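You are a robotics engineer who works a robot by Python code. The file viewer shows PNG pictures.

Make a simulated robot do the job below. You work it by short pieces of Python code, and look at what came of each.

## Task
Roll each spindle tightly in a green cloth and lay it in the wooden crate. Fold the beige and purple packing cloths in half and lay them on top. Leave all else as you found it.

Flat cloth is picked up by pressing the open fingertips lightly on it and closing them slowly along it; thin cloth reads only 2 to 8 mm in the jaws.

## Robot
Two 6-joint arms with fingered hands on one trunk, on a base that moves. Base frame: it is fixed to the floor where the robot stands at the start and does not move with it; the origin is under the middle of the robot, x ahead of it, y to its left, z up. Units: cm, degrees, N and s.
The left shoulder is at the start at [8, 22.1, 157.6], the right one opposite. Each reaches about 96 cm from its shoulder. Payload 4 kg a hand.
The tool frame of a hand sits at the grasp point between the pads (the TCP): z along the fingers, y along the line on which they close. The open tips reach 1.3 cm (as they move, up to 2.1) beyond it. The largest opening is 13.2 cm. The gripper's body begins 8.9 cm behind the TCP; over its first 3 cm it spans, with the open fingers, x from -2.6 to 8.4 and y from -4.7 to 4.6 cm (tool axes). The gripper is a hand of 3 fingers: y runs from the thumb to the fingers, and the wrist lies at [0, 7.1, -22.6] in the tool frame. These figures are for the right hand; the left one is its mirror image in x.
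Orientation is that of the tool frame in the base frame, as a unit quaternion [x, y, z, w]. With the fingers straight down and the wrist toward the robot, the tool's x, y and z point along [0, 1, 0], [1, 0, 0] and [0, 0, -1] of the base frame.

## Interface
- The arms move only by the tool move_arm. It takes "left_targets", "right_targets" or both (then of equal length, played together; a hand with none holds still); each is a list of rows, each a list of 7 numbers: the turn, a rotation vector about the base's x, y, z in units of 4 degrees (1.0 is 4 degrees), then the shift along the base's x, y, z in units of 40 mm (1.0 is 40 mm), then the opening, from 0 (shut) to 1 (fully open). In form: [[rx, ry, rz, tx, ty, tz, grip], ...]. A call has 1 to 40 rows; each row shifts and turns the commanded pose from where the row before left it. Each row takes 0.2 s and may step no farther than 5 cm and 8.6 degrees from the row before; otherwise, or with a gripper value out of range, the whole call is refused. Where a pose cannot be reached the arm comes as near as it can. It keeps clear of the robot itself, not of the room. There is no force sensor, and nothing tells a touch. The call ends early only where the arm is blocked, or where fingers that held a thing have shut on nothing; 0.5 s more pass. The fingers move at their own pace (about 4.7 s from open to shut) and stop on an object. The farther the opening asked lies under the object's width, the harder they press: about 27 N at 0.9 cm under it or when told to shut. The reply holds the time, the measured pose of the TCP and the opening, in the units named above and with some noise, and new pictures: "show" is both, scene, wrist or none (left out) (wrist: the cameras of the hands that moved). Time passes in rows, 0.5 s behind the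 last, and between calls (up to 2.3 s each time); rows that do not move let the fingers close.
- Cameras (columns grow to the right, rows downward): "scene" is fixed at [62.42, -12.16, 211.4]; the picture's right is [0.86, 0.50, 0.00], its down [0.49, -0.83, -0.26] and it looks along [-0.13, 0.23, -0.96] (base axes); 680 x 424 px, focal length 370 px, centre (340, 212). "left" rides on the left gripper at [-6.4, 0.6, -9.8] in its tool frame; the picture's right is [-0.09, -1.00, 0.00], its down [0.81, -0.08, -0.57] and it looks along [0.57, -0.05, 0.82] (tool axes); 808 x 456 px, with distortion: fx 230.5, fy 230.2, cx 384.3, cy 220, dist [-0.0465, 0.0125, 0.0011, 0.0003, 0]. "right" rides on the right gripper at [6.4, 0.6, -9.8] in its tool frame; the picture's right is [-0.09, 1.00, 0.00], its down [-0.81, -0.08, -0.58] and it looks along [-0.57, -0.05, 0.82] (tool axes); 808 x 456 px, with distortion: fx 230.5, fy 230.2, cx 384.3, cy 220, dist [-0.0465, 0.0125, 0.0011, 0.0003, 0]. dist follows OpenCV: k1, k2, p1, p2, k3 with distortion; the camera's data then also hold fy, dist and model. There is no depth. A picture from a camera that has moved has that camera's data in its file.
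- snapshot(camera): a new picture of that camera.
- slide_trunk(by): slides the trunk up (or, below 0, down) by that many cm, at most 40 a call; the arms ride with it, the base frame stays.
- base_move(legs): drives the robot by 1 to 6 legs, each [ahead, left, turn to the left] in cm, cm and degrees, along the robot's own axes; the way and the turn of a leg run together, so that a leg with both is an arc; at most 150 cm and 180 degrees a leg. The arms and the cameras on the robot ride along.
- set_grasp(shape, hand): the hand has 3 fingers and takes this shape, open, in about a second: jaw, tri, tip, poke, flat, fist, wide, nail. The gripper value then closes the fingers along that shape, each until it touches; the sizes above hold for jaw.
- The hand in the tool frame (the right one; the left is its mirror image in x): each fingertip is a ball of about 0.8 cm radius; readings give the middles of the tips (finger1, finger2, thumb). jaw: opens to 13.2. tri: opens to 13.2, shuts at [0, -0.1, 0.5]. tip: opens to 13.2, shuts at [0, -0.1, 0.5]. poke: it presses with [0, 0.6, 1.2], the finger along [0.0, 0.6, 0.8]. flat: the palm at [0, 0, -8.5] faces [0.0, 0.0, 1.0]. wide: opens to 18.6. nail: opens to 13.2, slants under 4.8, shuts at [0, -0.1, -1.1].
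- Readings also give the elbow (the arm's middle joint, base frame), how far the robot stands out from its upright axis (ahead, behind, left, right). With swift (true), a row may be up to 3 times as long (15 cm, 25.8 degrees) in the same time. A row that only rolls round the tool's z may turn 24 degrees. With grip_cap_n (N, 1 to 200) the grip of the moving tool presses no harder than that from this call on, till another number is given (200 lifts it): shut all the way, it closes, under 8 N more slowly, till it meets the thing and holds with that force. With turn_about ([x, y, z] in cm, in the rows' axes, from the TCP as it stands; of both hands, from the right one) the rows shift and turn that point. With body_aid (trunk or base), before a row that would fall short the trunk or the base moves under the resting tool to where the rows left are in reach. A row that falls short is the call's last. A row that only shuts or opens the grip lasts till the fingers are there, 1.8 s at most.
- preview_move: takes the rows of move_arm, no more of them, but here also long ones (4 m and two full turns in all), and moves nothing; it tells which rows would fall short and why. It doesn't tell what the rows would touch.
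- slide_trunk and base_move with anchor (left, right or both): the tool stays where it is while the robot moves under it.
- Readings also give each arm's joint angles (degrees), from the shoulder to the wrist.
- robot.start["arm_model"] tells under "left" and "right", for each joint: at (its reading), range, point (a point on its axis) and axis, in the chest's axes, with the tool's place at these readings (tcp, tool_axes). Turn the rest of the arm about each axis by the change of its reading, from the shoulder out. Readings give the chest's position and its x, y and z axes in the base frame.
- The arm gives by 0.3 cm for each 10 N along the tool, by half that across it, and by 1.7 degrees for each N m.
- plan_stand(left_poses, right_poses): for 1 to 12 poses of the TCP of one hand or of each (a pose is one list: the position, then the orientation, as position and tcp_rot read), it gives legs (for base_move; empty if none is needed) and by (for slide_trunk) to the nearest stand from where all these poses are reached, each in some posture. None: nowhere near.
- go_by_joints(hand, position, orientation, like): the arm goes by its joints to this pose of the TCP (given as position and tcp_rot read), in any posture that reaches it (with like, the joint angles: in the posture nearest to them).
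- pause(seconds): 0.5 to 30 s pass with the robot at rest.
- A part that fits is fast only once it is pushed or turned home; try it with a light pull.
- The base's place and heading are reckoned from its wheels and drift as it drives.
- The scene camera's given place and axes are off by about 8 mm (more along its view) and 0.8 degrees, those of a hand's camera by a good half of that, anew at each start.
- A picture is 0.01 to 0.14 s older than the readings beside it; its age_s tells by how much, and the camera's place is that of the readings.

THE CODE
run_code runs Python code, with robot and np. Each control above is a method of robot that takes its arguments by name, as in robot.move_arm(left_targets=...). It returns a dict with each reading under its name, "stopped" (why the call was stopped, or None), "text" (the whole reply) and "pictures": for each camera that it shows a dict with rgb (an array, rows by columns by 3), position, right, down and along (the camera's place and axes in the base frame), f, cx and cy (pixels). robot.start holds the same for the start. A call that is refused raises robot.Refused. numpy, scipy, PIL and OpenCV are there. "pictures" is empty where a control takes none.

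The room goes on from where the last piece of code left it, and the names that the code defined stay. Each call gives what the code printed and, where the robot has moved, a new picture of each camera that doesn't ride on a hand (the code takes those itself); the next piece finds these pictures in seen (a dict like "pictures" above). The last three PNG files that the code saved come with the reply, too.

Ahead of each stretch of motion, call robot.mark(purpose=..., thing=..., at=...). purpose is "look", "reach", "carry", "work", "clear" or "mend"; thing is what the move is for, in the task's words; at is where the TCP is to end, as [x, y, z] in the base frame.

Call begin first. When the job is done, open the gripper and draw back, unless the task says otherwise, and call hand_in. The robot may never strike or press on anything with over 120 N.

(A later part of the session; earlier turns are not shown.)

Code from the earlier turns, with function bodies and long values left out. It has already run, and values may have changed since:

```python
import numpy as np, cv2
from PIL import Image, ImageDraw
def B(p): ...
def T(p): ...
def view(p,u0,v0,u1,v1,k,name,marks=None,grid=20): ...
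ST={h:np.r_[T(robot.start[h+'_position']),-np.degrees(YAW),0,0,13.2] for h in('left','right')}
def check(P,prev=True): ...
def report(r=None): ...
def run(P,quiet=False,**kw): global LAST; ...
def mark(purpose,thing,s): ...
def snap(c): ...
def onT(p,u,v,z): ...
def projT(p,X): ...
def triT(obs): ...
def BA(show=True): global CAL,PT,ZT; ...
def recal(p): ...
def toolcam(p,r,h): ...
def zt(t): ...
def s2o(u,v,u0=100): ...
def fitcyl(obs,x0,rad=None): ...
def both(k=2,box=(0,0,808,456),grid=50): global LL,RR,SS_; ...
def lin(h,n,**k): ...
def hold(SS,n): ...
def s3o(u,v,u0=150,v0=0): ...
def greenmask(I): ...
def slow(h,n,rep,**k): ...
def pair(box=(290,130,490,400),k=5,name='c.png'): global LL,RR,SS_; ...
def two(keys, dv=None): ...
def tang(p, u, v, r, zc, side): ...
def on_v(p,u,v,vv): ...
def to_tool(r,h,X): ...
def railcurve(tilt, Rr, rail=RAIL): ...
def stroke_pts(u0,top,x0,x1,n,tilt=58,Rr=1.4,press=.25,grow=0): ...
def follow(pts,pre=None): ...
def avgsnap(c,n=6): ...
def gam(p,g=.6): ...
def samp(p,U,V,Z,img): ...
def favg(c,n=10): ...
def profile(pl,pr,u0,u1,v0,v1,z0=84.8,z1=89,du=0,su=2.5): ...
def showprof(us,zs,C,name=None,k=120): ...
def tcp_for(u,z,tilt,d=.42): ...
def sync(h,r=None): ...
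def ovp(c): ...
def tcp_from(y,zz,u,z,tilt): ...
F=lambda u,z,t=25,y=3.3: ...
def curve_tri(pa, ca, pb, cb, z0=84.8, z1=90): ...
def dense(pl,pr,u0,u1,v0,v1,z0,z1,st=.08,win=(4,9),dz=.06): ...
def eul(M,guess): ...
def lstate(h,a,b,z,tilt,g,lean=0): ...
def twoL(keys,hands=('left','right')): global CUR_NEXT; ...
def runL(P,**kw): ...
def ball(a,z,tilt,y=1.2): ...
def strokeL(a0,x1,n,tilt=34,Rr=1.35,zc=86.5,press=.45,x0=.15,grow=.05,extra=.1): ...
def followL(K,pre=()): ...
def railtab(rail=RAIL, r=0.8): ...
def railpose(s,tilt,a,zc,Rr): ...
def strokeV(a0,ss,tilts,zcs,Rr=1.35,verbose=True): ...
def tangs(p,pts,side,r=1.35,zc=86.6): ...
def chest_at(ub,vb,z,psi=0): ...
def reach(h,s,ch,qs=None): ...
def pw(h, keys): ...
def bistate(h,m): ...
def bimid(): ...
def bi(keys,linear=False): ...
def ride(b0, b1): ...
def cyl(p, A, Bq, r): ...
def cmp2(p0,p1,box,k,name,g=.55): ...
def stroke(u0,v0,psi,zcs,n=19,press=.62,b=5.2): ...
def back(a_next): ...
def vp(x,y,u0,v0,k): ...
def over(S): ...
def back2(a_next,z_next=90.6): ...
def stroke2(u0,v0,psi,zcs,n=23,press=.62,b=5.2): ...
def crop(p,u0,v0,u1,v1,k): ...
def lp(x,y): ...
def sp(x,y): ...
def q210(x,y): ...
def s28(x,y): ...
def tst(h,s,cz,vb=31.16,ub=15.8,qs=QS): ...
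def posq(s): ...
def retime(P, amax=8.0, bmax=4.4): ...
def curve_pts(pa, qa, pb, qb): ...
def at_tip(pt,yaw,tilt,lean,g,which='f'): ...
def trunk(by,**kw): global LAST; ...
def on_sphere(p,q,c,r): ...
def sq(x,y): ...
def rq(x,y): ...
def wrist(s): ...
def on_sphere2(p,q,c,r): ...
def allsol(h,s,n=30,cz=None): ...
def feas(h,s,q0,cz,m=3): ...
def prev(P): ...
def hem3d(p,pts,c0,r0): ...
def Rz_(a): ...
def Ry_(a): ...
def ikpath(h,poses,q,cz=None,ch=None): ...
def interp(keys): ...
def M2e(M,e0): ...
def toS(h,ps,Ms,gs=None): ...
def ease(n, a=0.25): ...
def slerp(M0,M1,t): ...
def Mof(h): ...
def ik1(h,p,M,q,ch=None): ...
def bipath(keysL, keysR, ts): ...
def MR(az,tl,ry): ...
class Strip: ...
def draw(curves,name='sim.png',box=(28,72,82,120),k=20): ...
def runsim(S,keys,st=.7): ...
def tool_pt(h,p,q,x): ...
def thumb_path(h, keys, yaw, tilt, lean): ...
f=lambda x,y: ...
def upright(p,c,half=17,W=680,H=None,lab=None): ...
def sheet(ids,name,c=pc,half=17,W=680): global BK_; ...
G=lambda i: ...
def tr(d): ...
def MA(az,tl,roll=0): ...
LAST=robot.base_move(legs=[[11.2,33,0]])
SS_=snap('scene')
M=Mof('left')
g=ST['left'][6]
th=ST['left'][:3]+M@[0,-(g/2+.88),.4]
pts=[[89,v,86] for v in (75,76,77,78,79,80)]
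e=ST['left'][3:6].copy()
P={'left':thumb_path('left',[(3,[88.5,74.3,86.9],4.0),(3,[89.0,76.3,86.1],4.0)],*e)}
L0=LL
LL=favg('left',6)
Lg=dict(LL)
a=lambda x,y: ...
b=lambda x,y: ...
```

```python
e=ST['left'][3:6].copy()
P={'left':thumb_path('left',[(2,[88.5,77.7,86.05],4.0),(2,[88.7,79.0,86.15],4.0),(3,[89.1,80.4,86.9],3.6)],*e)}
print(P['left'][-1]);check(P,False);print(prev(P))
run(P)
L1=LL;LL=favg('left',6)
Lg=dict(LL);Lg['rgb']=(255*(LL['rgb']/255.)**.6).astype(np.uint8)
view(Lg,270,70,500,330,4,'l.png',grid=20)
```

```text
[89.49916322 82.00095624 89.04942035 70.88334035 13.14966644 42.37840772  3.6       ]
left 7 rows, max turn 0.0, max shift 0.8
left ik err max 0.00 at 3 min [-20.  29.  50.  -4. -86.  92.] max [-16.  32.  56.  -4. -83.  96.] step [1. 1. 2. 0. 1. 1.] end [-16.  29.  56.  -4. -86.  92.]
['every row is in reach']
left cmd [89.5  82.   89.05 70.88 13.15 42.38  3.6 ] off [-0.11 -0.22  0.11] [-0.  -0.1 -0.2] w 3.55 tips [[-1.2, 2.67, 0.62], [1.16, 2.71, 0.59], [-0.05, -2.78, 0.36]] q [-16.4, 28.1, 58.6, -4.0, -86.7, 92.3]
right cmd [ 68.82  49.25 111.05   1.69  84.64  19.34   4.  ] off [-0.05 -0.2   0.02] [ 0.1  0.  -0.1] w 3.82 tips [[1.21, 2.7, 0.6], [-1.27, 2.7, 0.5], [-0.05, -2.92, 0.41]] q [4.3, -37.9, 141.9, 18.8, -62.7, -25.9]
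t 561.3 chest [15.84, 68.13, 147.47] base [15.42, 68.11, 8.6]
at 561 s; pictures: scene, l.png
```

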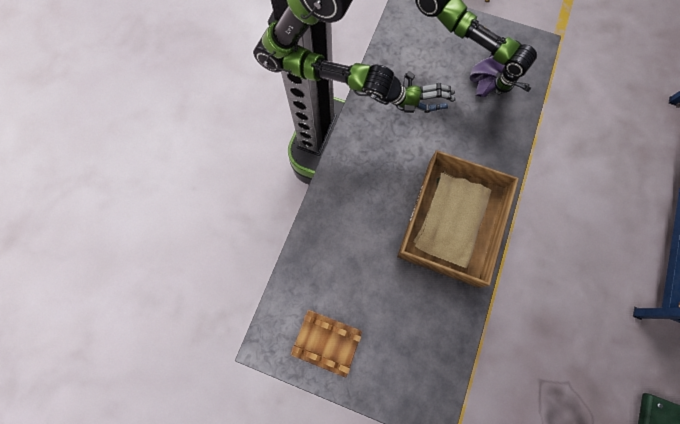

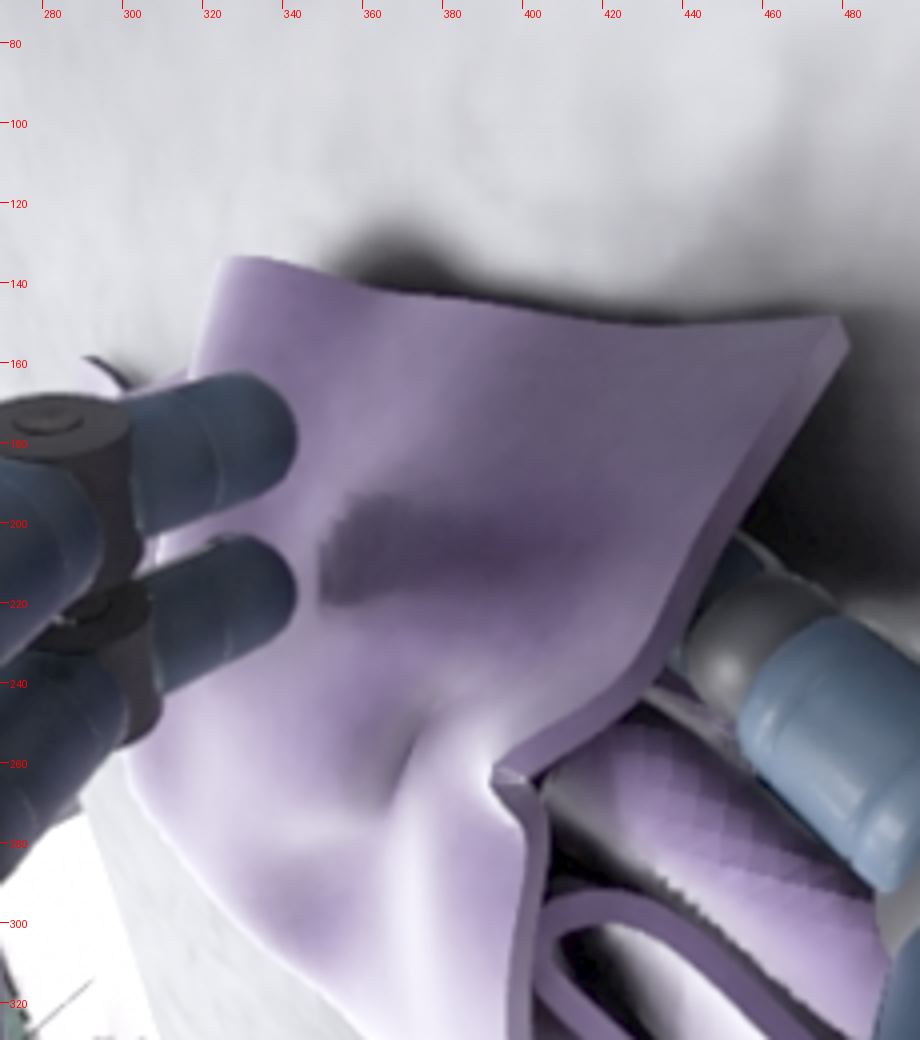

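```python
e=ST['left'][3:6].copy()
P={'left':thumb_path('left',[(4,[89.3,80.3,87.5],1.6),(4,[89.3,80.2,87.9],0.0),(3,[89.3,80.2,88.0],0.0)],*e)}
print(P['left'][-1]);check(P,False)
run(P,grip_cap_n=20)
LL=favg('left',6)
Lg=dict(LL);Lg['rgb']=(255*(LL['rgb']/255.)**.6).astype(np.uint8)
view(Lg,270,70,500,330,4,'l.png',grid=20)
```

```text
[89.38591993 80.54460603 88.89903529 70.88334035 13.14966644 42.37840772  0.        ]
left 11 rows, max turn 0.0, max shift 0.2
left ik err max 0.00 at 11 min [-18.  29.  55.  -4. -86.  92.] max [-16.  30.  56.  -4. -85.  94.] step [0. 0. 0. 0. 0. 0.] end [-18.  30.  55.  -4. -85.  94.]
left cmd [89.39 80.54 88.9  70.88 13.15 42.38  0.  ] off [-0.05 -0.21  0.01] [-0.  -0.1 -0.3] w 0.9 tips [[-1.16, 0.83, 0.32], [1.23, 0.73, 0.23], [-0.09, -0.77, 0.09]] q [-17.9, 29.0, 56.7, -4.0, -85.8, 93.8]
right cmd [ 68.82  49.25 111.05   1.69  84.64  19.34   4.  ] off [-0.05 -0.2   0.02] [ 0.1  0.  -0.1] w 3.82 tips [[1.21, 2.7, 0.6], [-1.27, 2.7, 0.5], [-0.05, -2.92, 0.41]] q [4.3, -37.9, 141.9, 18.8, -62.7, -25.9]
t 563.8 chest [15.84, 68.12, 147.47] base [15.42, 68.11, 8.6]
at 564 s; pictures: scene, l.png
```

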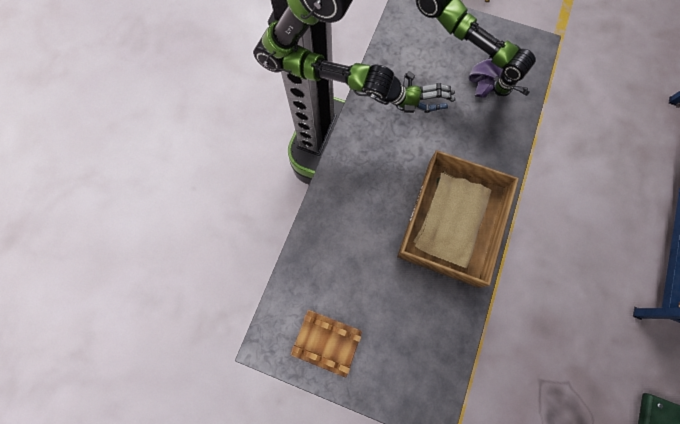

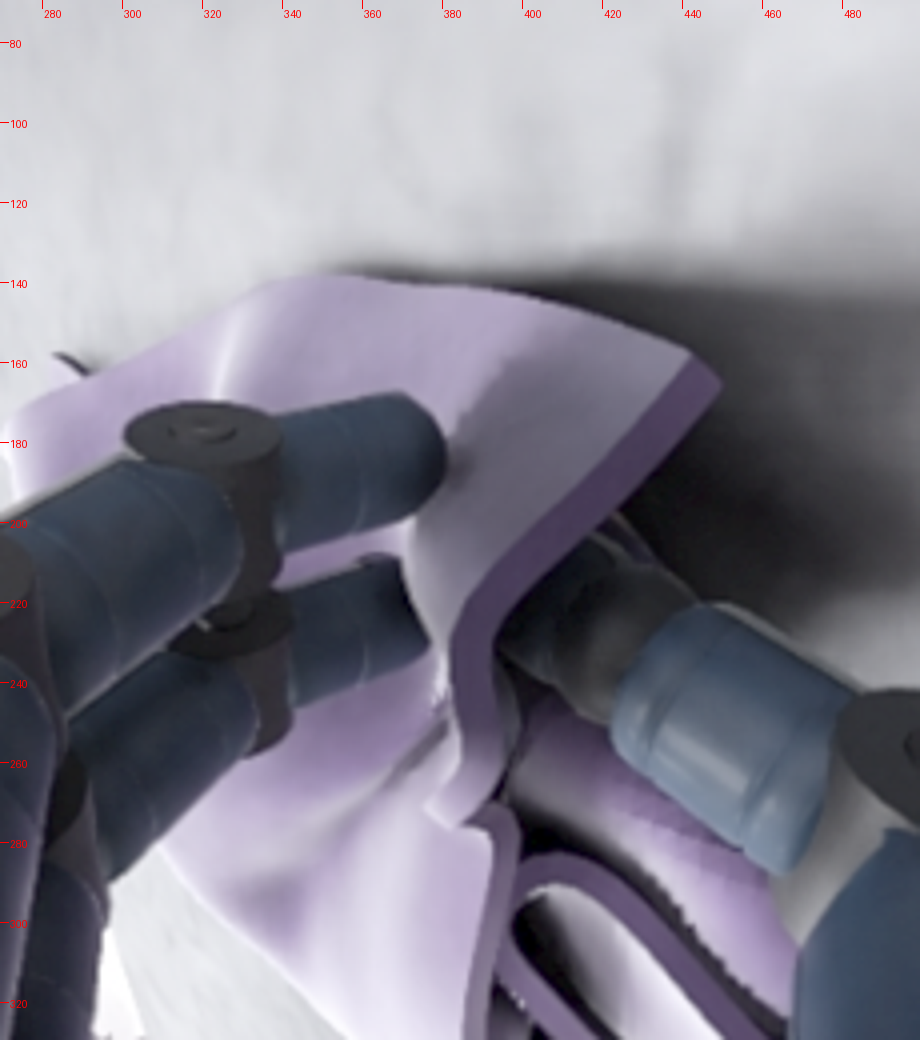

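```python
for tgt,az,tl in [((78,78,125),30,85),((80,80,125),30,80),((76,80,125),20,85),((80,78,125),40,80)]:
    P=bipath([((88.6,81.5,97),MA(70,48)),((84,81,113),MA((az+76)/2-3,66)),(tgt,MA(az,tl))],None,[5,11,18])
    check(P,False);print(prev(P), wrist(P['left'][-1]))
```

```text
left 18 rows, max turn 5.3, max shift 3.7
left ik err max 0.20 at 12 min [ -38.    5.   55.  -45. -115.   40.] max [-17.  30. 134.  -4. -85.  94.] step [2. 2. 8. 4. 4. 6.] end [ -38.    5.  134.  -45. -111.   40.]
['left hand would fall short: row 12 (row 12: joint 5 at its end (1 is at the shoulder); short by 2.0 cm and 3.0 degrees; another posture of the arm reaches the last pose; with body_aid the robot looks for a place from which the rows are in reach)'] [ 59.   67.1 134. ]
left 18 rows, max turn 5.3, max shift 3.7
left ik err max 0.48 at 13 min [ -32.    8.   55.  -39. -115.   36.] max [-17.  30. 134.  -4. -85.  94.] step [2. 2. 8. 4. 4. 6.] end [ -32.    8.  134.  -39. -115.   36.]
['left hand would fall short: row 11, 13 (row 11: joint 5 at its end (1 is at the shoulder); short by 1.1 cm and 1.0 degrees; another posture of the arm reaches the last pose; with body_aid the robot looks for a place from which the rows are in reach)'] [ 61.8  69.5 135.9]
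left 18 rows, max turn 6.1, max shift 3.7
left ik err max 0.00 at 0 min [ -34.   -3.   55.  -36. -114.   32.] max [-17.  30. 144.  -4. -85.  94.] step [2. 3. 8. 4. 4. 6.] end [ -34.   -3.  144.  -36. -107.   32.]
['every row is in reach'] [ 55.4  72.5 134. ]
left 18 rows, max turn 4.6, max shift 3.7
left ik err max 1.25 at 15 min [ -37.   12.   55.  -46. -115.   47.] max [-17.  30. 126.  -4. -85.  94.] step [2. 2. 7. 5. 4. 5.] end [ -37.   12.  126.  -46. -115.   47.]
['left hand would fall short: row 11, 12, 13, 15 (row 11: joint 5 at its end (1 is at the shoulder); short by 3.0 cm and 4.0 degrees; the last pose is in reach with the trunk moved by 5.0 cm; with body_aid the robot looks for a place from which the rows are in reach)'] [ 63.9  64.5 135.9]
at 564 s; pictures: scene
```

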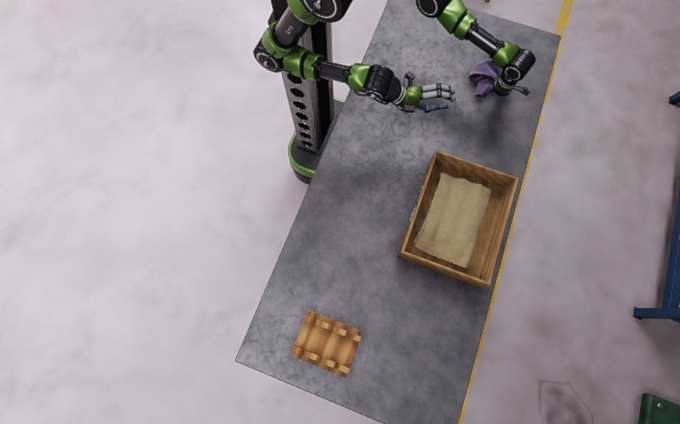

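```python
P=bipath([((88.6,81.5,97),MA(64,50)),((84.5,81,112),MA(40,70)),((80,79,124.5),MA(22,85))],None,[5,11,18])
check(P,False);pv=prev(P);print(pv, wrist(P['left'][-1]))
if 'every row' in pv[0]:
    mark('carry','purple packing cloth',[80,79,135.5])
    run(P,quiet=True)
    trunk(11)
    both(2)
    view(SS_,340,0,620,200,5,'s.png',grid=20)
```

```text
left 18 rows, max turn 6.2, max shift 3.4
left ik err max 0.00 at 0 min [ -32.    2.   55.  -36. -108.   33.] max [-17.  30. 137.  -4. -85.  94.] step [2. 3. 8. 4. 3. 6.] end [ -32.    2.  137.  -36. -105.   33.]
['every row is in reach'] [ 59.7  70.8 133.5]
left cmd [ 80.    79.   135.54   2.02  84.61  21.91   0.  ] off [-0.13 -0.28  0.  ] [ 0.1  0.1 -0. ] w 0.82 tips [[-1.17, 0.83, 0.34], [1.23, 0.73, 0.23], [-0.01, -0.64, -0.03]] q [-32.8, 2.2, 136.9, -36.8, -105.6, 33.5]
right cmd [ 68.82  49.25 122.09   1.69  84.64  19.34   4.  ] off [-0.11 -0.19 -0.02] [ 0.2 -0.   0.1] w 3.82 tips [[1.21, 2.7, 0.6], [-1.27, 2.7, 0.5], [-0.05, -2.92, 0.41]] q [4.3, -37.8, 141.7, 18.8, -62.7, -25.9]
t 569.6 chest [15.71, 68.12, 158.51] base [15.42, 68.11, 8.6]
at 570 s; pictures: scene, r.png, l.png, s.png
```

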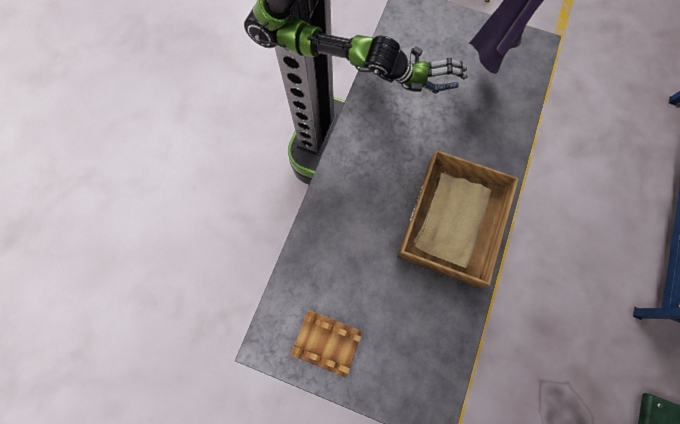

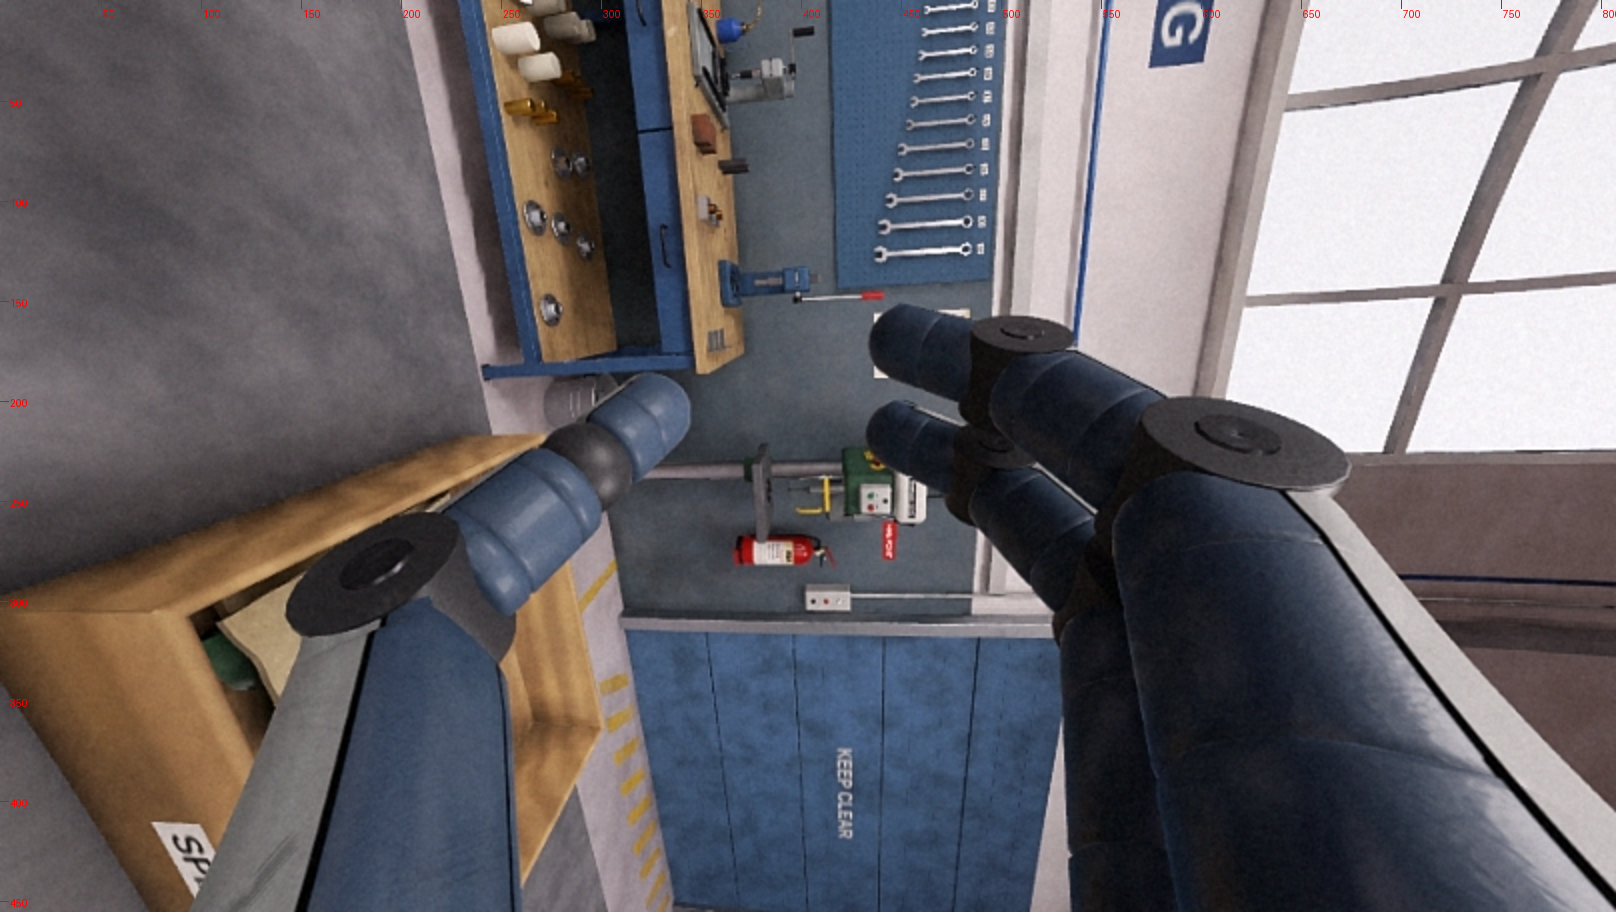

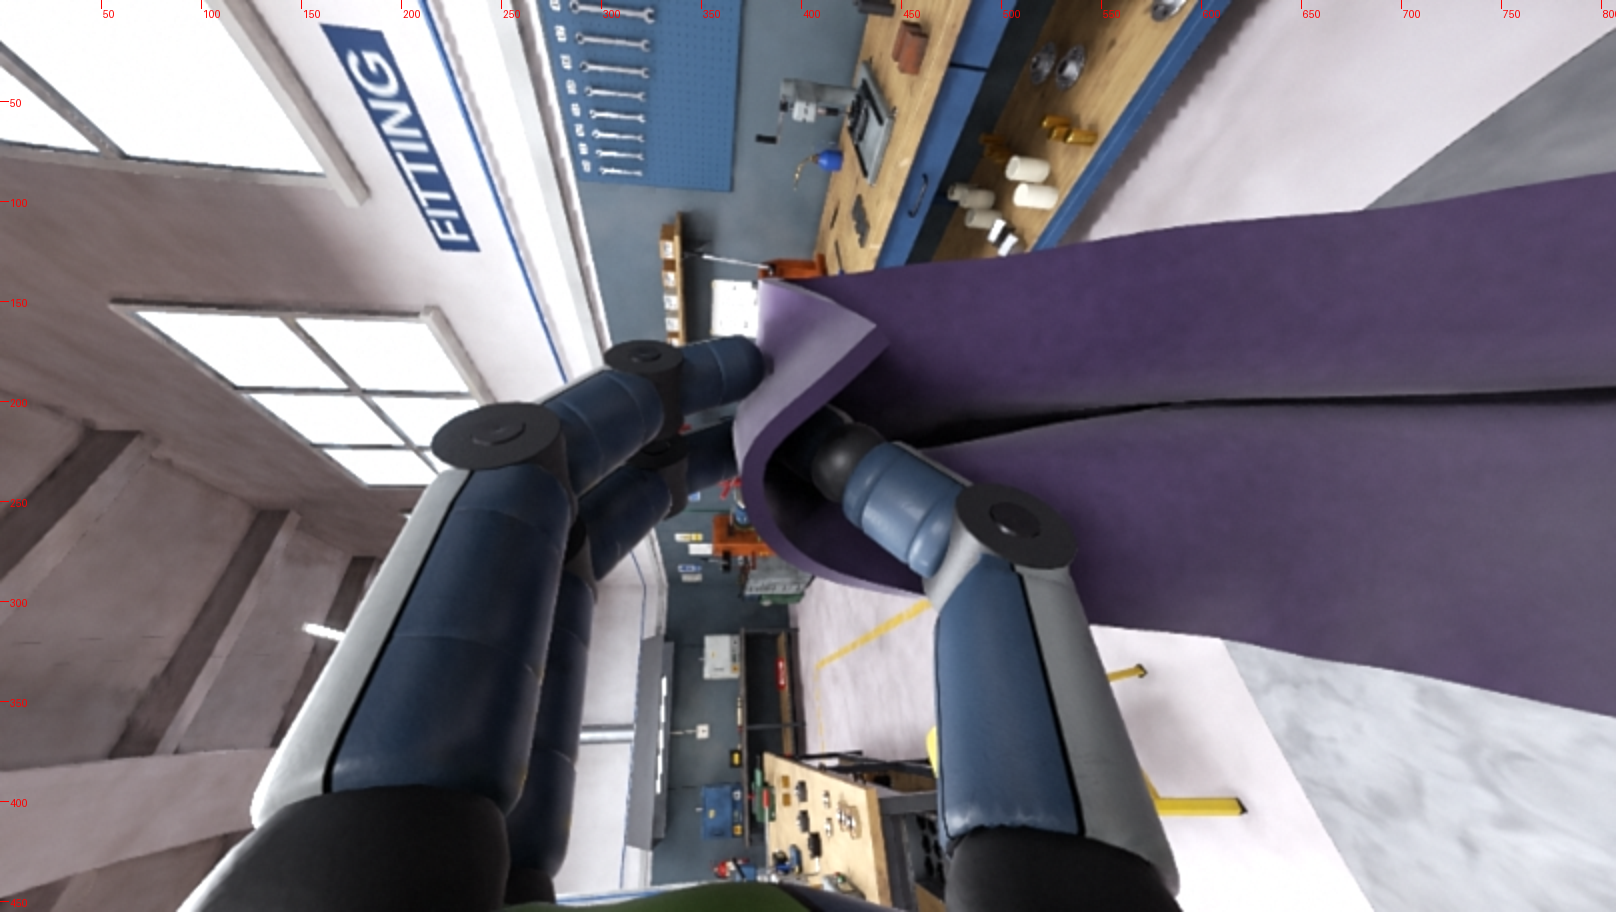

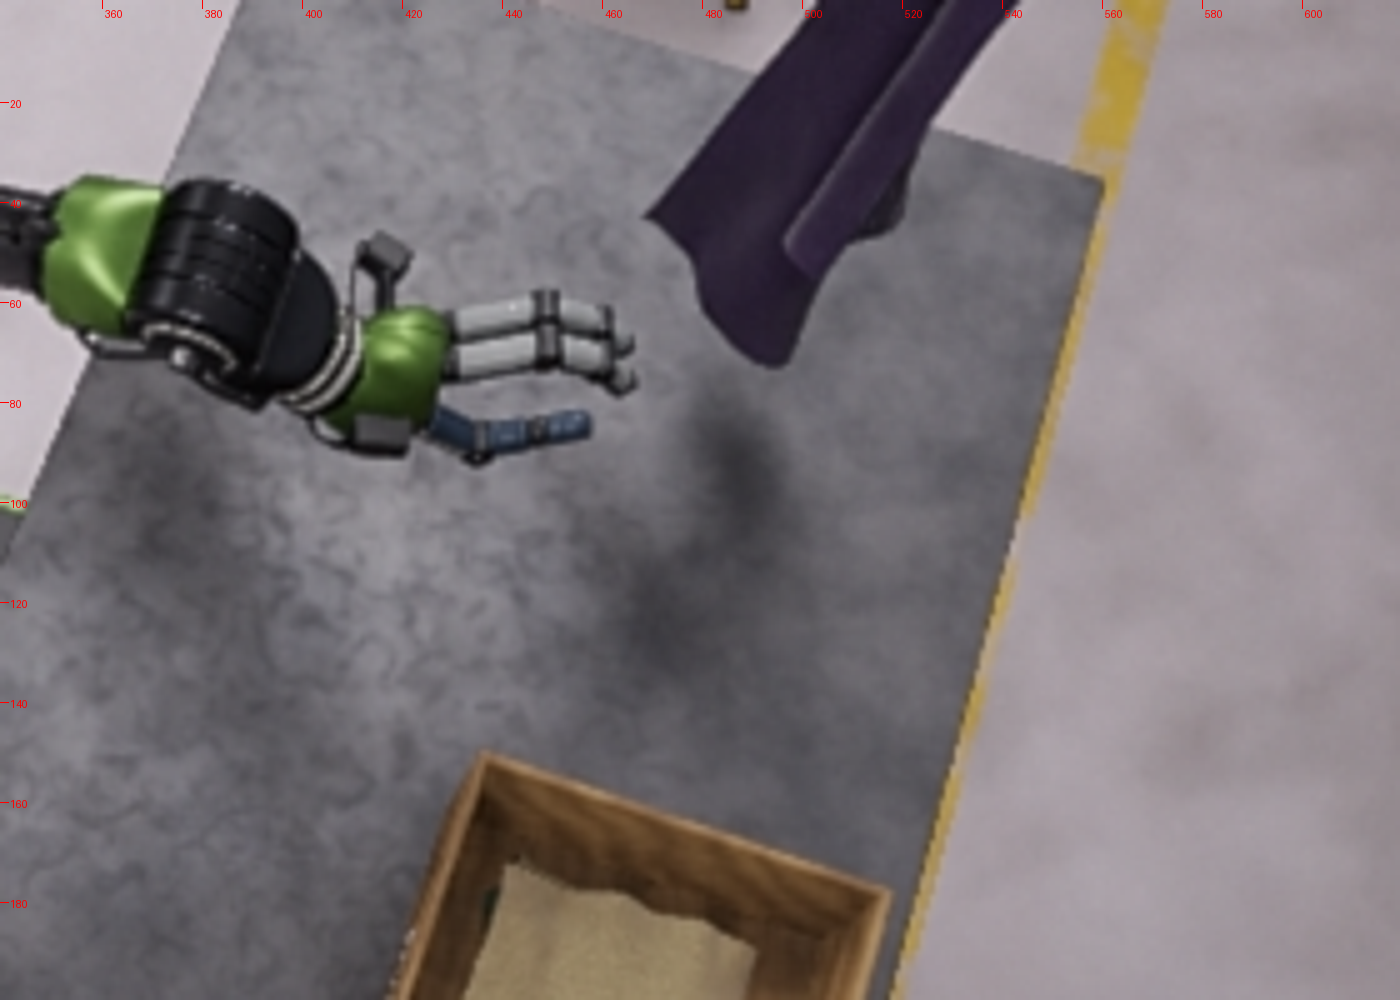

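```python
b=T(np.r_[LAST['robot x, y, heading'][:2],0]);print(b)
d=np.array([-10,31,0])-b
mark('carry','purple packing cloth',ST['left'][:3]+d)
LAST=robot.base_move(legs=[[float(d[0]),float(d[1]),0]])
sync('left');sync('right');report()
print(T(np.r_[LAST['robot x, y, heading'][:2],0]))
SS_=favg('scene',6);LL=snap('left');RR=snap('right')
view(SS_,260,20,480,200,6,'s.png',grid=20)
```

```text
[25.71501604 64.92677761  0.        ]
left cmd [ 43.78  43.75 135.65   1.93  84.57  22.6    0.  ] off [0. 0. 0.] [0. 0. 0.] w 0.82 tips [[-1.17, 0.83, 0.34], [1.23, 0.73, 0.23], [-0.01, -0.64, -0.03]] q [-32.7, 2.4, 137.0, -36.8, -105.8, 33.3]
right cmd [ 32.99  13.91 122.09   1.59  84.77  19.93   4.  ] off [-0.  0.  0.] [-0.  0. -0.] w 3.82 tips [[1.21, 2.7, 0.6], [-1.27, 2.7, 0.5], [-0.05, -2.92, 0.41]] q [4.3, -37.8, 141.7, 18.7, -62.7, -25.8]
t 573.3 chest [-14.3, 27.29, 158.49] base [-14.32, 27.12, 9.6]
[-9.97715087 29.00022863  0.        ]
at 574 s; pictures: scene, s.png
```

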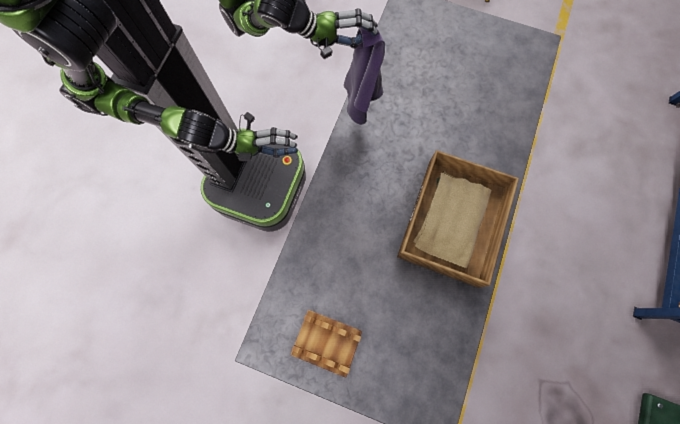

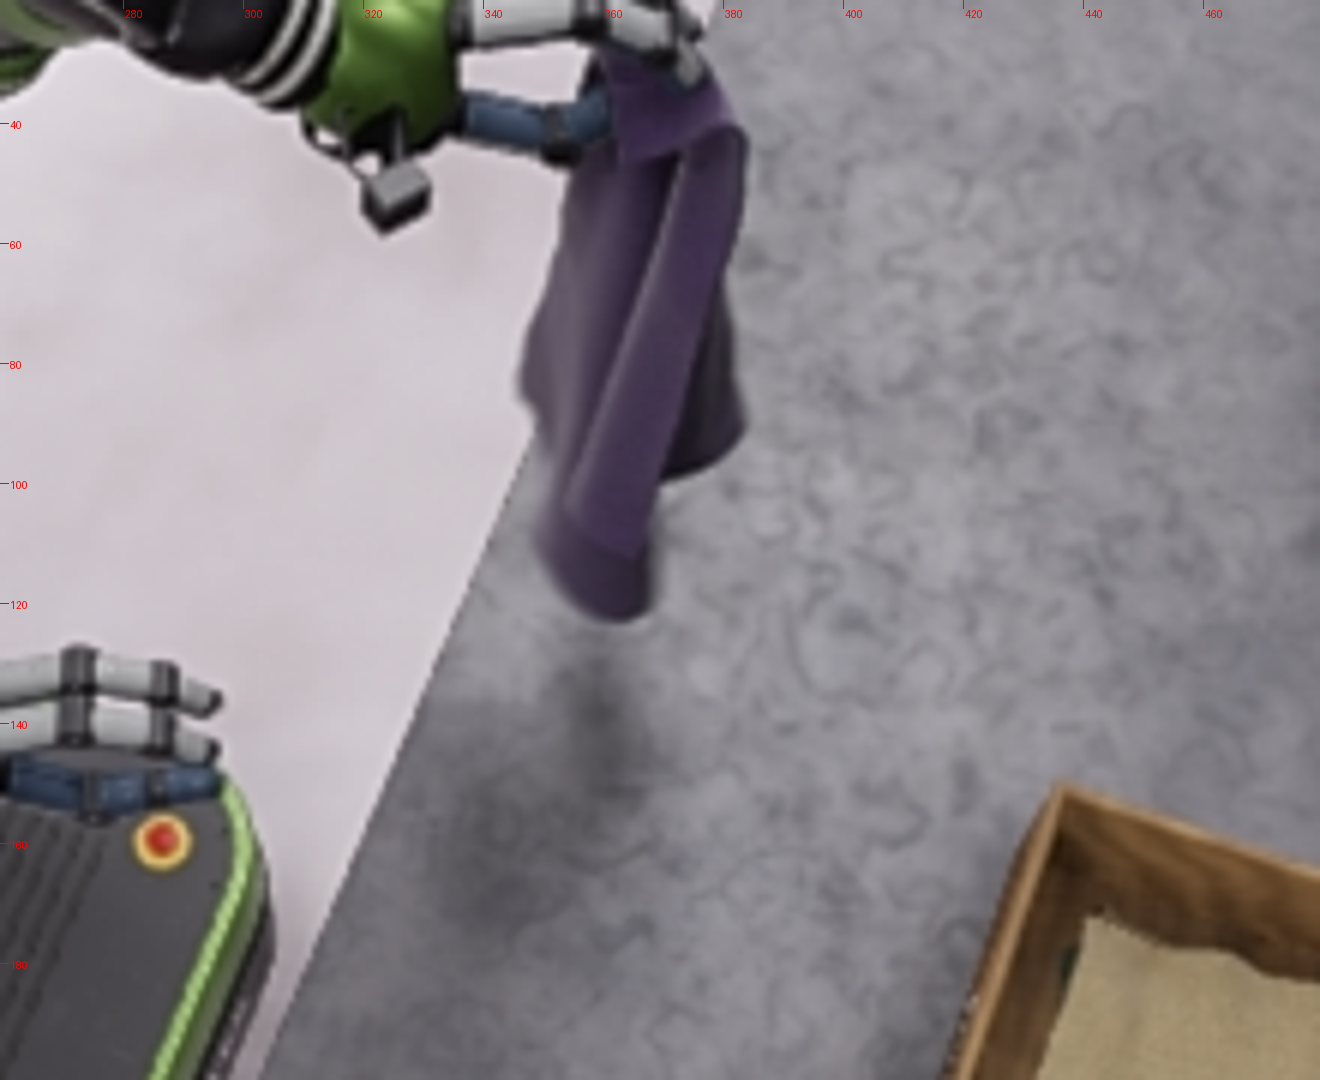

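```python
ims=[]
for i in range(3):
    SS_=snap('scene');print(SS_.get('age_s'))
    S2=dict(SS_);S2['rgb']=(255*(SS_['rgb']/255.)**.6).astype(np.uint8)
    ims.append(view(S2,335,20,395,135,8,None,grid=10))
I=Image.new('RGB',(ims[0].width*3,ims[0].height))
for i,m in enumerate(ims):I.paste(m,(i*m.width,0))
I.save('s.png')
print(T(SS_['position']),projT(SS_,ST['left'][:3]))
view(snap('left'),0,0,808,456,2,'l.png',grid=50)
```

```text
0.048
0.031
0.037
[ 60.50234752 -21.12081341 211.37735392] [[371.59515798  29.51115508]]
at 576 s; pictures: s.png, l.png
```

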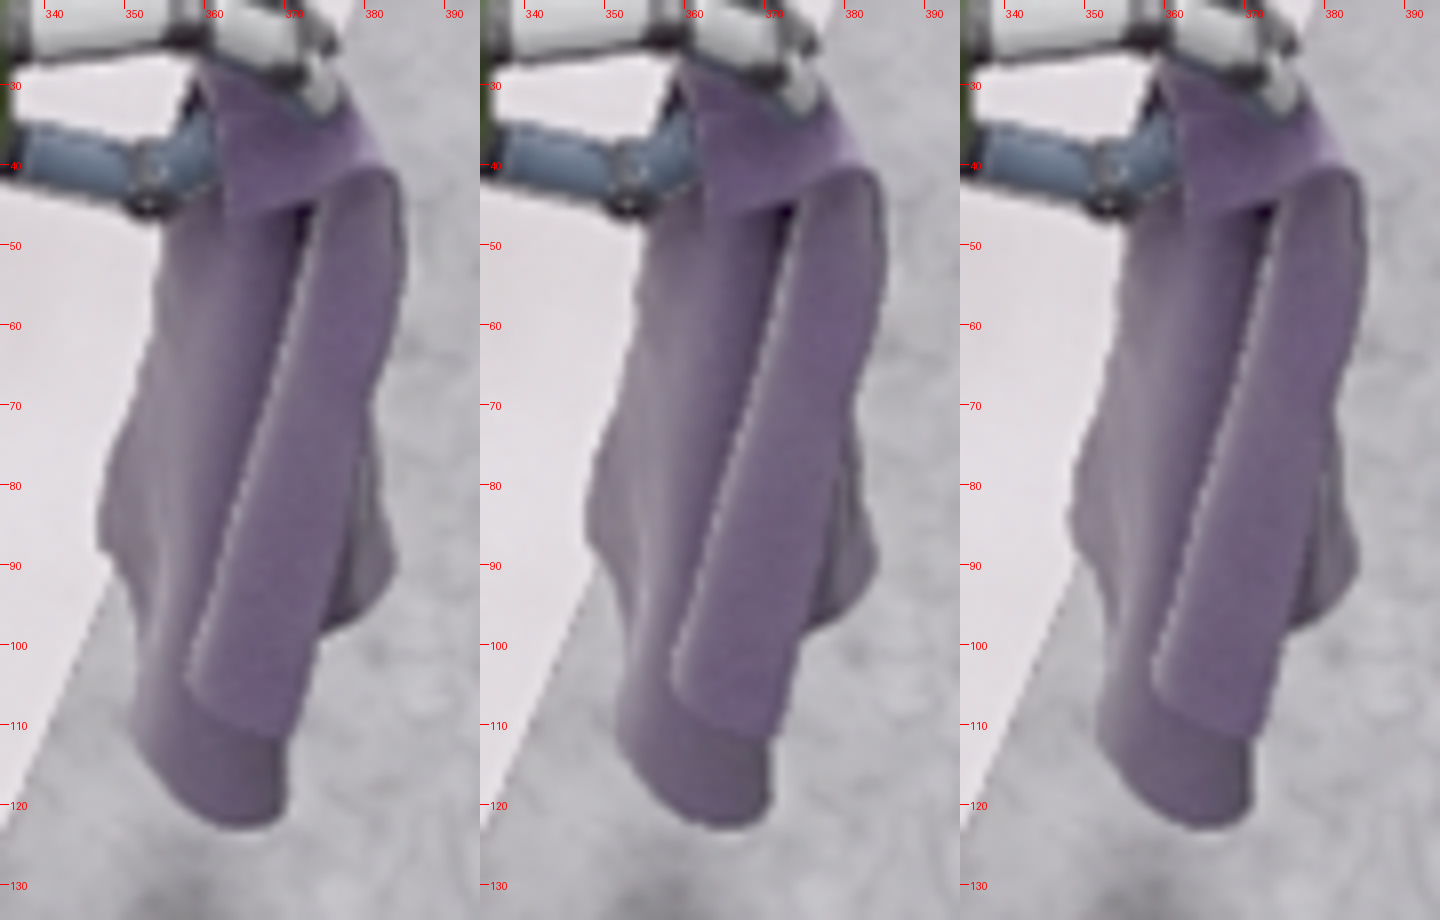

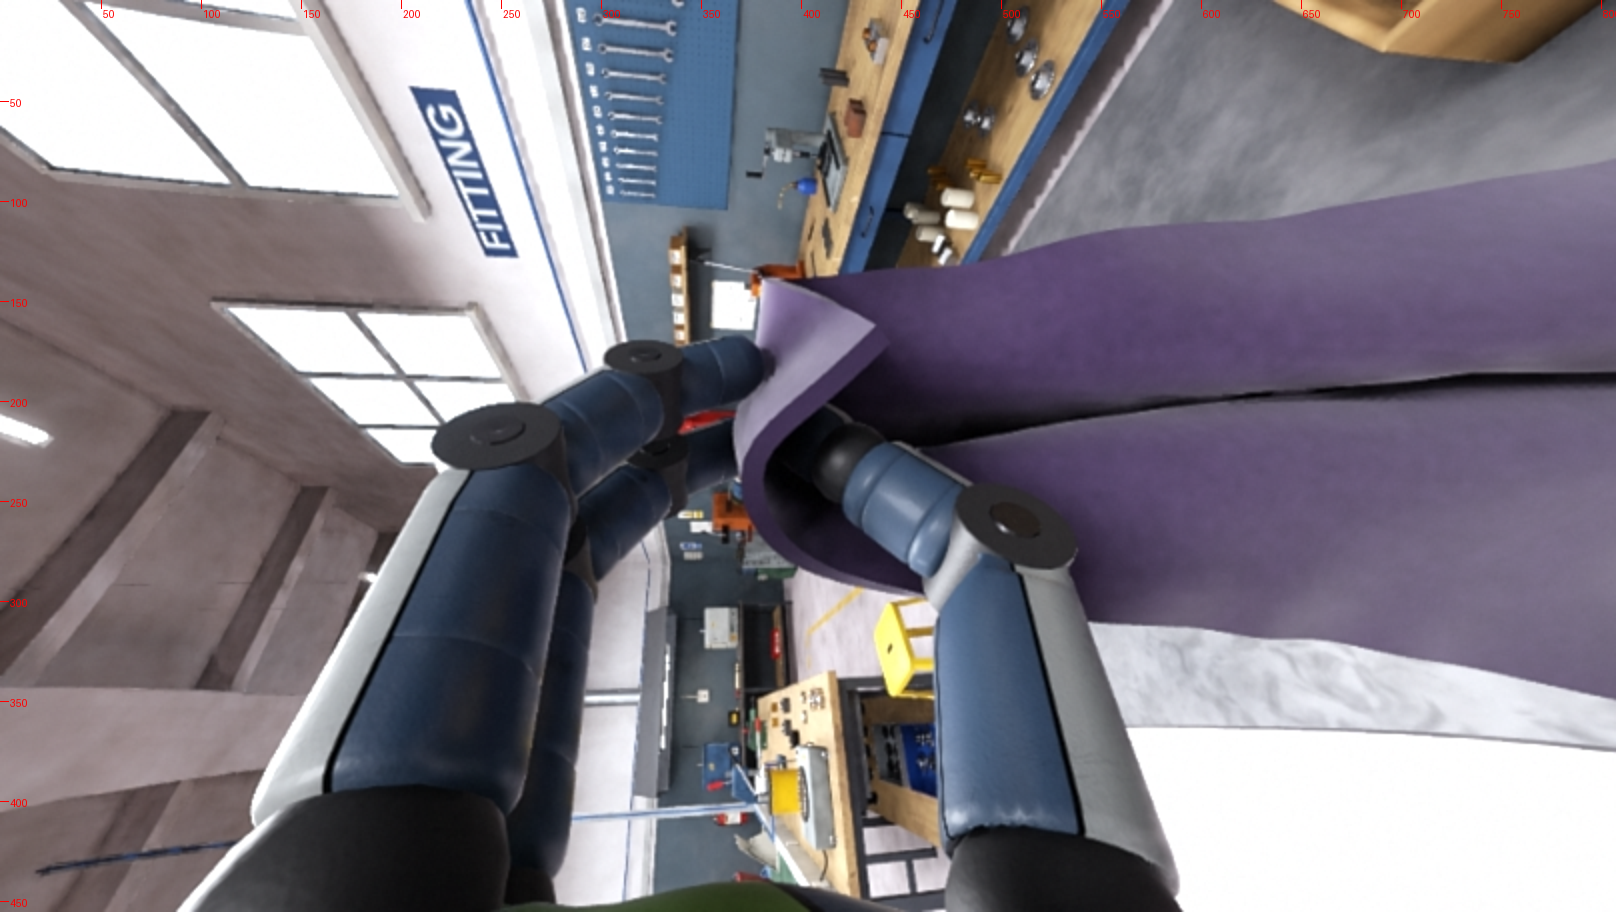

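```python
LL=snap('left');SS_=snap('scene')
S2=dict(SS_);S2['rgb']=(255*(SS_['rgb']/255.)**.6).astype(np.uint8)
view(S2,335,20,395,135,8,'s.png',grid=10)
view(LL,360,40,808,380,3,'l.png',grid=50)
print('edge');curve_pts(LL,[(450,133),(500,128),(550,116),(600,111),(650,107),(700,97),(750,88),(800,81)],SS_,[(384,43),(385,50),(383.5,62),(380.5,72),(377.5,85),(374.5,98),(371,111)])
print('fold');curve_pts(LL,[(470,218),(550,204),(600,197),(700,188),(800,185)],SS_,[(374,45),(370,62),(365,80),(361,93),(358,104)])
for r in (24,25,26,27): print(r,on_sphere2(SS_,(371,111),ST['left'][:3],r),on_sphere2(SS_,(358.5,105),ST['left'][:3],r))
```

```text
edge
[450 133] (array([ 48.26,  42.23, 131.44]), [0.01, 0.01]) 1.1
[500 128] (array([ 48.48,  41.74, 128.52]), [0.0, 0.0]) 1.9
[550 116] (array([ 48.43,  40.65, 126.1 ]), [0.0, 0.0]) 2.8
[600 111] (array([ 48.39,  40.03, 123.49]), [0.02, 0.02]) 3.5
[650 107] (array([ 48.38,  39.48, 120.82]), [0.01, 0.01]) 4.0
[700  97] (array([ 48.41,  38.75, 118.64]), [0.01, 0.01]) 4.6
[750  88] (array([ 48.42,  38.18, 116.68]), [0.02, 0.02]) 5.0
[800  81] (array([ 48.38,  37.77, 114.81]), [0.01, 0.01]) 5.3
fold
[470 218] (array([ 44.53,  44.89, 129.72]), [0.31, 0.31]) 0.0
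[550 204] (array([ 44.54,  43.62, 125.62]), [0.01, 0.01]) 0.8
[600 197] (array([ 44.46,  42.67, 123.22]), [0.01, 0.01]) 1.2
[700 188] (array([ 44.19,  41.22, 118.75]), [0.02, 0.02]) 2.0
[800 185] (array([ 43.84,  40.36, 114.88]), [0.01, 0.01]) 2.8
24 [array([ 51.6,  21.2, 138.4]), array([ 48.6,  35.6, 113.6])] [array([ 48.8,  20.7, 140. ]), array([ 44.3,  36.6, 112.8])]
25 [array([ 51.8,  20.4, 139.7]), array([ 48.4,  36.4, 112.2])] [array([ 49. ,  19.9, 141.2]), array([ 44.1,  37.3, 111.5])]
26 [array([ 51.9,  19.6, 141. ]), array([ 48.2,  37.1, 110.9])] [array([ 49.2,  19.2, 142.4]), array([ 43.9,  38. , 110.3])]
27 [array([ 52.1,  18.9, 142.3]), array([ 48.1,  37.8, 109.7])] [array([ 49.4,  18.5, 143.6]), array([ 43.7,  38.7, 109.1])]
at 579 s; pictures: s.png, l.png
```

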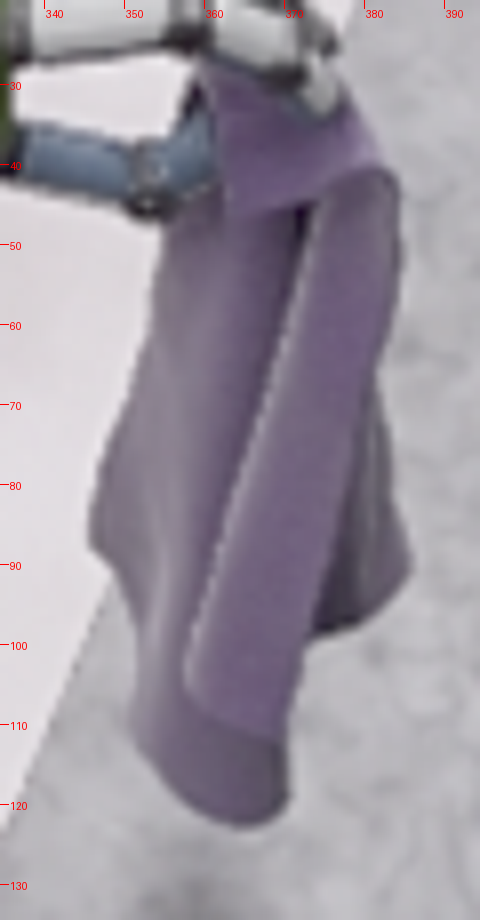

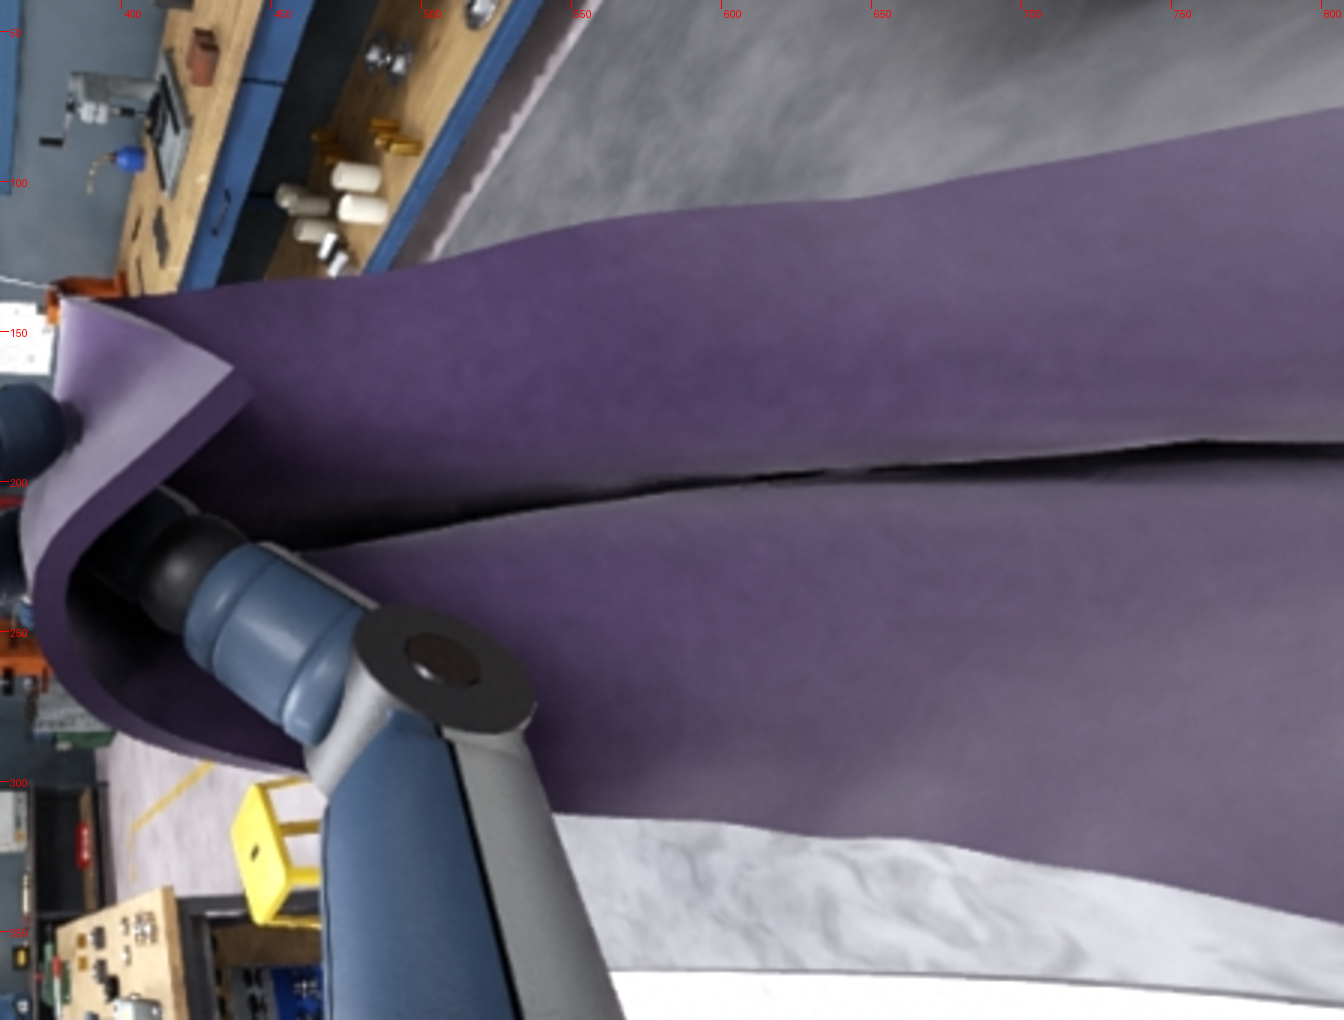

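```python
qL=np.array(LAST['left_joint angles'],float);qR=np.array(LAST['right_joint angles'],float)
for tgt,az,tl in [((48,42,135),-90,80),((48,40,135),-80,80),((50,42,135),-90,65),((52,40,135),-75,80),((46,42,135),-90,90)]:
    P=bipath([(tgt,MA(az,tl))],None,[20])
    print(tgt,az,tl);check(P,False);print(prev(P), wrist(P['left'][-1]))
for p,az,tl in [((29.5,43,121),-90,75),((58,43,103),-90,70),((50,43,104),-90,65),((41,43,98),-90,60),((34,43,89),-90,50),((29.5,43,121),-80,85),((58,43,103),-80,80)]:
    print(p,az,tl,allsol('left',np.r_[p,M2e(MA(az,tl),[0,60,-50])],12))
```

```text
(48, 42, 135) -90 80
left 20 rows, max turn 6.6, max shift 0.3
left ik err max 3.18 at 20 min [ -32.   -3.   99.  -36. -115.  -74.] max [ 14.  26. 143.  53. -97.  33.] step [5. 3. 5. 8. 3. 8.] end [  13.   26.   99.   53. -115.  -74.]
['left hand would fall short: row 15, 16, 17, 18 (row 15: joint 5 at its end (1 is at the shoulder); short by 0.1 cm and 3.0 degrees; no clear posture reaches the last pose from here; it does with the base 0.0 cm ahead and 20.0 to the left; it does with the tool turned by [-10.0, -3.0, 10.0] degrees about the base axes; with body_aid the robot looks for a place from which the rows are in reach)'] [ 48.   63.  145.9]
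(48, 40, 135) -80 80
left 20 rows, max turn 6.0, max shift 0.3
left ik err max 1.63 at 20 min [ -32.   -2.  106.  -36. -115.  -63.] max [ 11.  23. 143.  50. -97.  33.] step [4. 3. 4. 7. 2. 7.] end [  11.   23.  106.   50. -115.  -63.]
['left hand would fall short: row 17 (row 17: joint 5 at its end (1 is at the shoulder); short by 0.2 cm and 5.0 degrees; no clear posture reaches the last pose from here; it does with the base 0.0 cm ahead and 10.0 to the left; it does with the tool turned by [1.0, -2.0, 15.0] degrees about the base axes; with body_aid the robot looks for a place from which the rows are in reach)'] [ 44.3  60.7 145.9]
(50, 42, 135) -90 65
left 20 rows, max turn 6.6, max shift 0.4
left ik err max 5.08 at 20 min [ -32.    0.  100.  -36. -115.  -78.] max [  10.   29.  142.   39. -102.   33.] step [5. 3. 5. 7. 3. 8.] end [  10.   29.  100.   39. -115.  -78.]
['left hand would fall short: row 12, 13, 14, 15, 16, 17, 18 (row 12: joint 5 at its end (1 is at the shoulder); short by 0.3 cm and 6.0 degrees; no clear posture reaches the last pose from here; it does with the base 0.0 cm ahead and 30.0 to the left; it does with the tool turned by [-20.0, -12.0, 19.0] degrees about the base axes; with body_aid the robot looks for a place from which the rows are in reach)'] [ 50.   59.5 151. ]
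(52, 40, 135) -75 80
left 20 rows, max turn 5.7, max shift 0.5
left ik err max 0.32 at 20 min [ -32.   -1.  101.  -36. -115.  -60.] max [ 10.  28. 141.  46. -97.  33.] step [4. 3. 5. 7. 2. 6.] end [  10.   28.  101.   46. -115.  -60.]
['every row is in reach'] [ 46.6  60.3 145.9]
(46, 42, 135) -90 90
left 20 rows, max turn 6.6, max shift 0.2
left ik err max 1.97 at 20 min [ -32.   -5.   99.  -36. -115.  -72.] max [ 16.  23. 144.  61. -92.  33.] step [5. 3. 5. 9. 3. 8.] end [  15.   23.   99.   61. -115.  -72.]
['left hand would fall short: row 17, 18 (row 17: joint 5 at its end (1 is at the shoulder); short by 0.1 cm and 4.0 degrees; no clear posture reaches the last pose from here; it does with the base 0.0 cm ahead and 10.0 to the left; it does with the tool turned by [0.0, 0.0, 15.0] degrees about the base axes; with body_aid the robot looks for a place from which the rows are in reach)'] [ 46.   64.6 142.1]
(29.5, 43, 121) -90 75 2.5
(58, 43, 103) -90 70 1.2
(50, 43, 104) -90 65 [array([   9.,   26.,   60., -155.,   90.,   79.]), array([   9.,   26.,   60.,   25.,  -90., -101.])]
(41, 43, 98) -90 60 [array([   9.,   11.,   74., -160.,   88.,   79.]), array([   9.,   11.,   74.,   20.,  -88., -101.])]
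(34, 43, 89) -90 50 [array([  6.,   1.,  74.,  10., -77., -99.])]
(29.5, 43, 121) -80 85 0.14
(58, 43, 103) -80 80 0.85
at 579 s; pictures: scene
```

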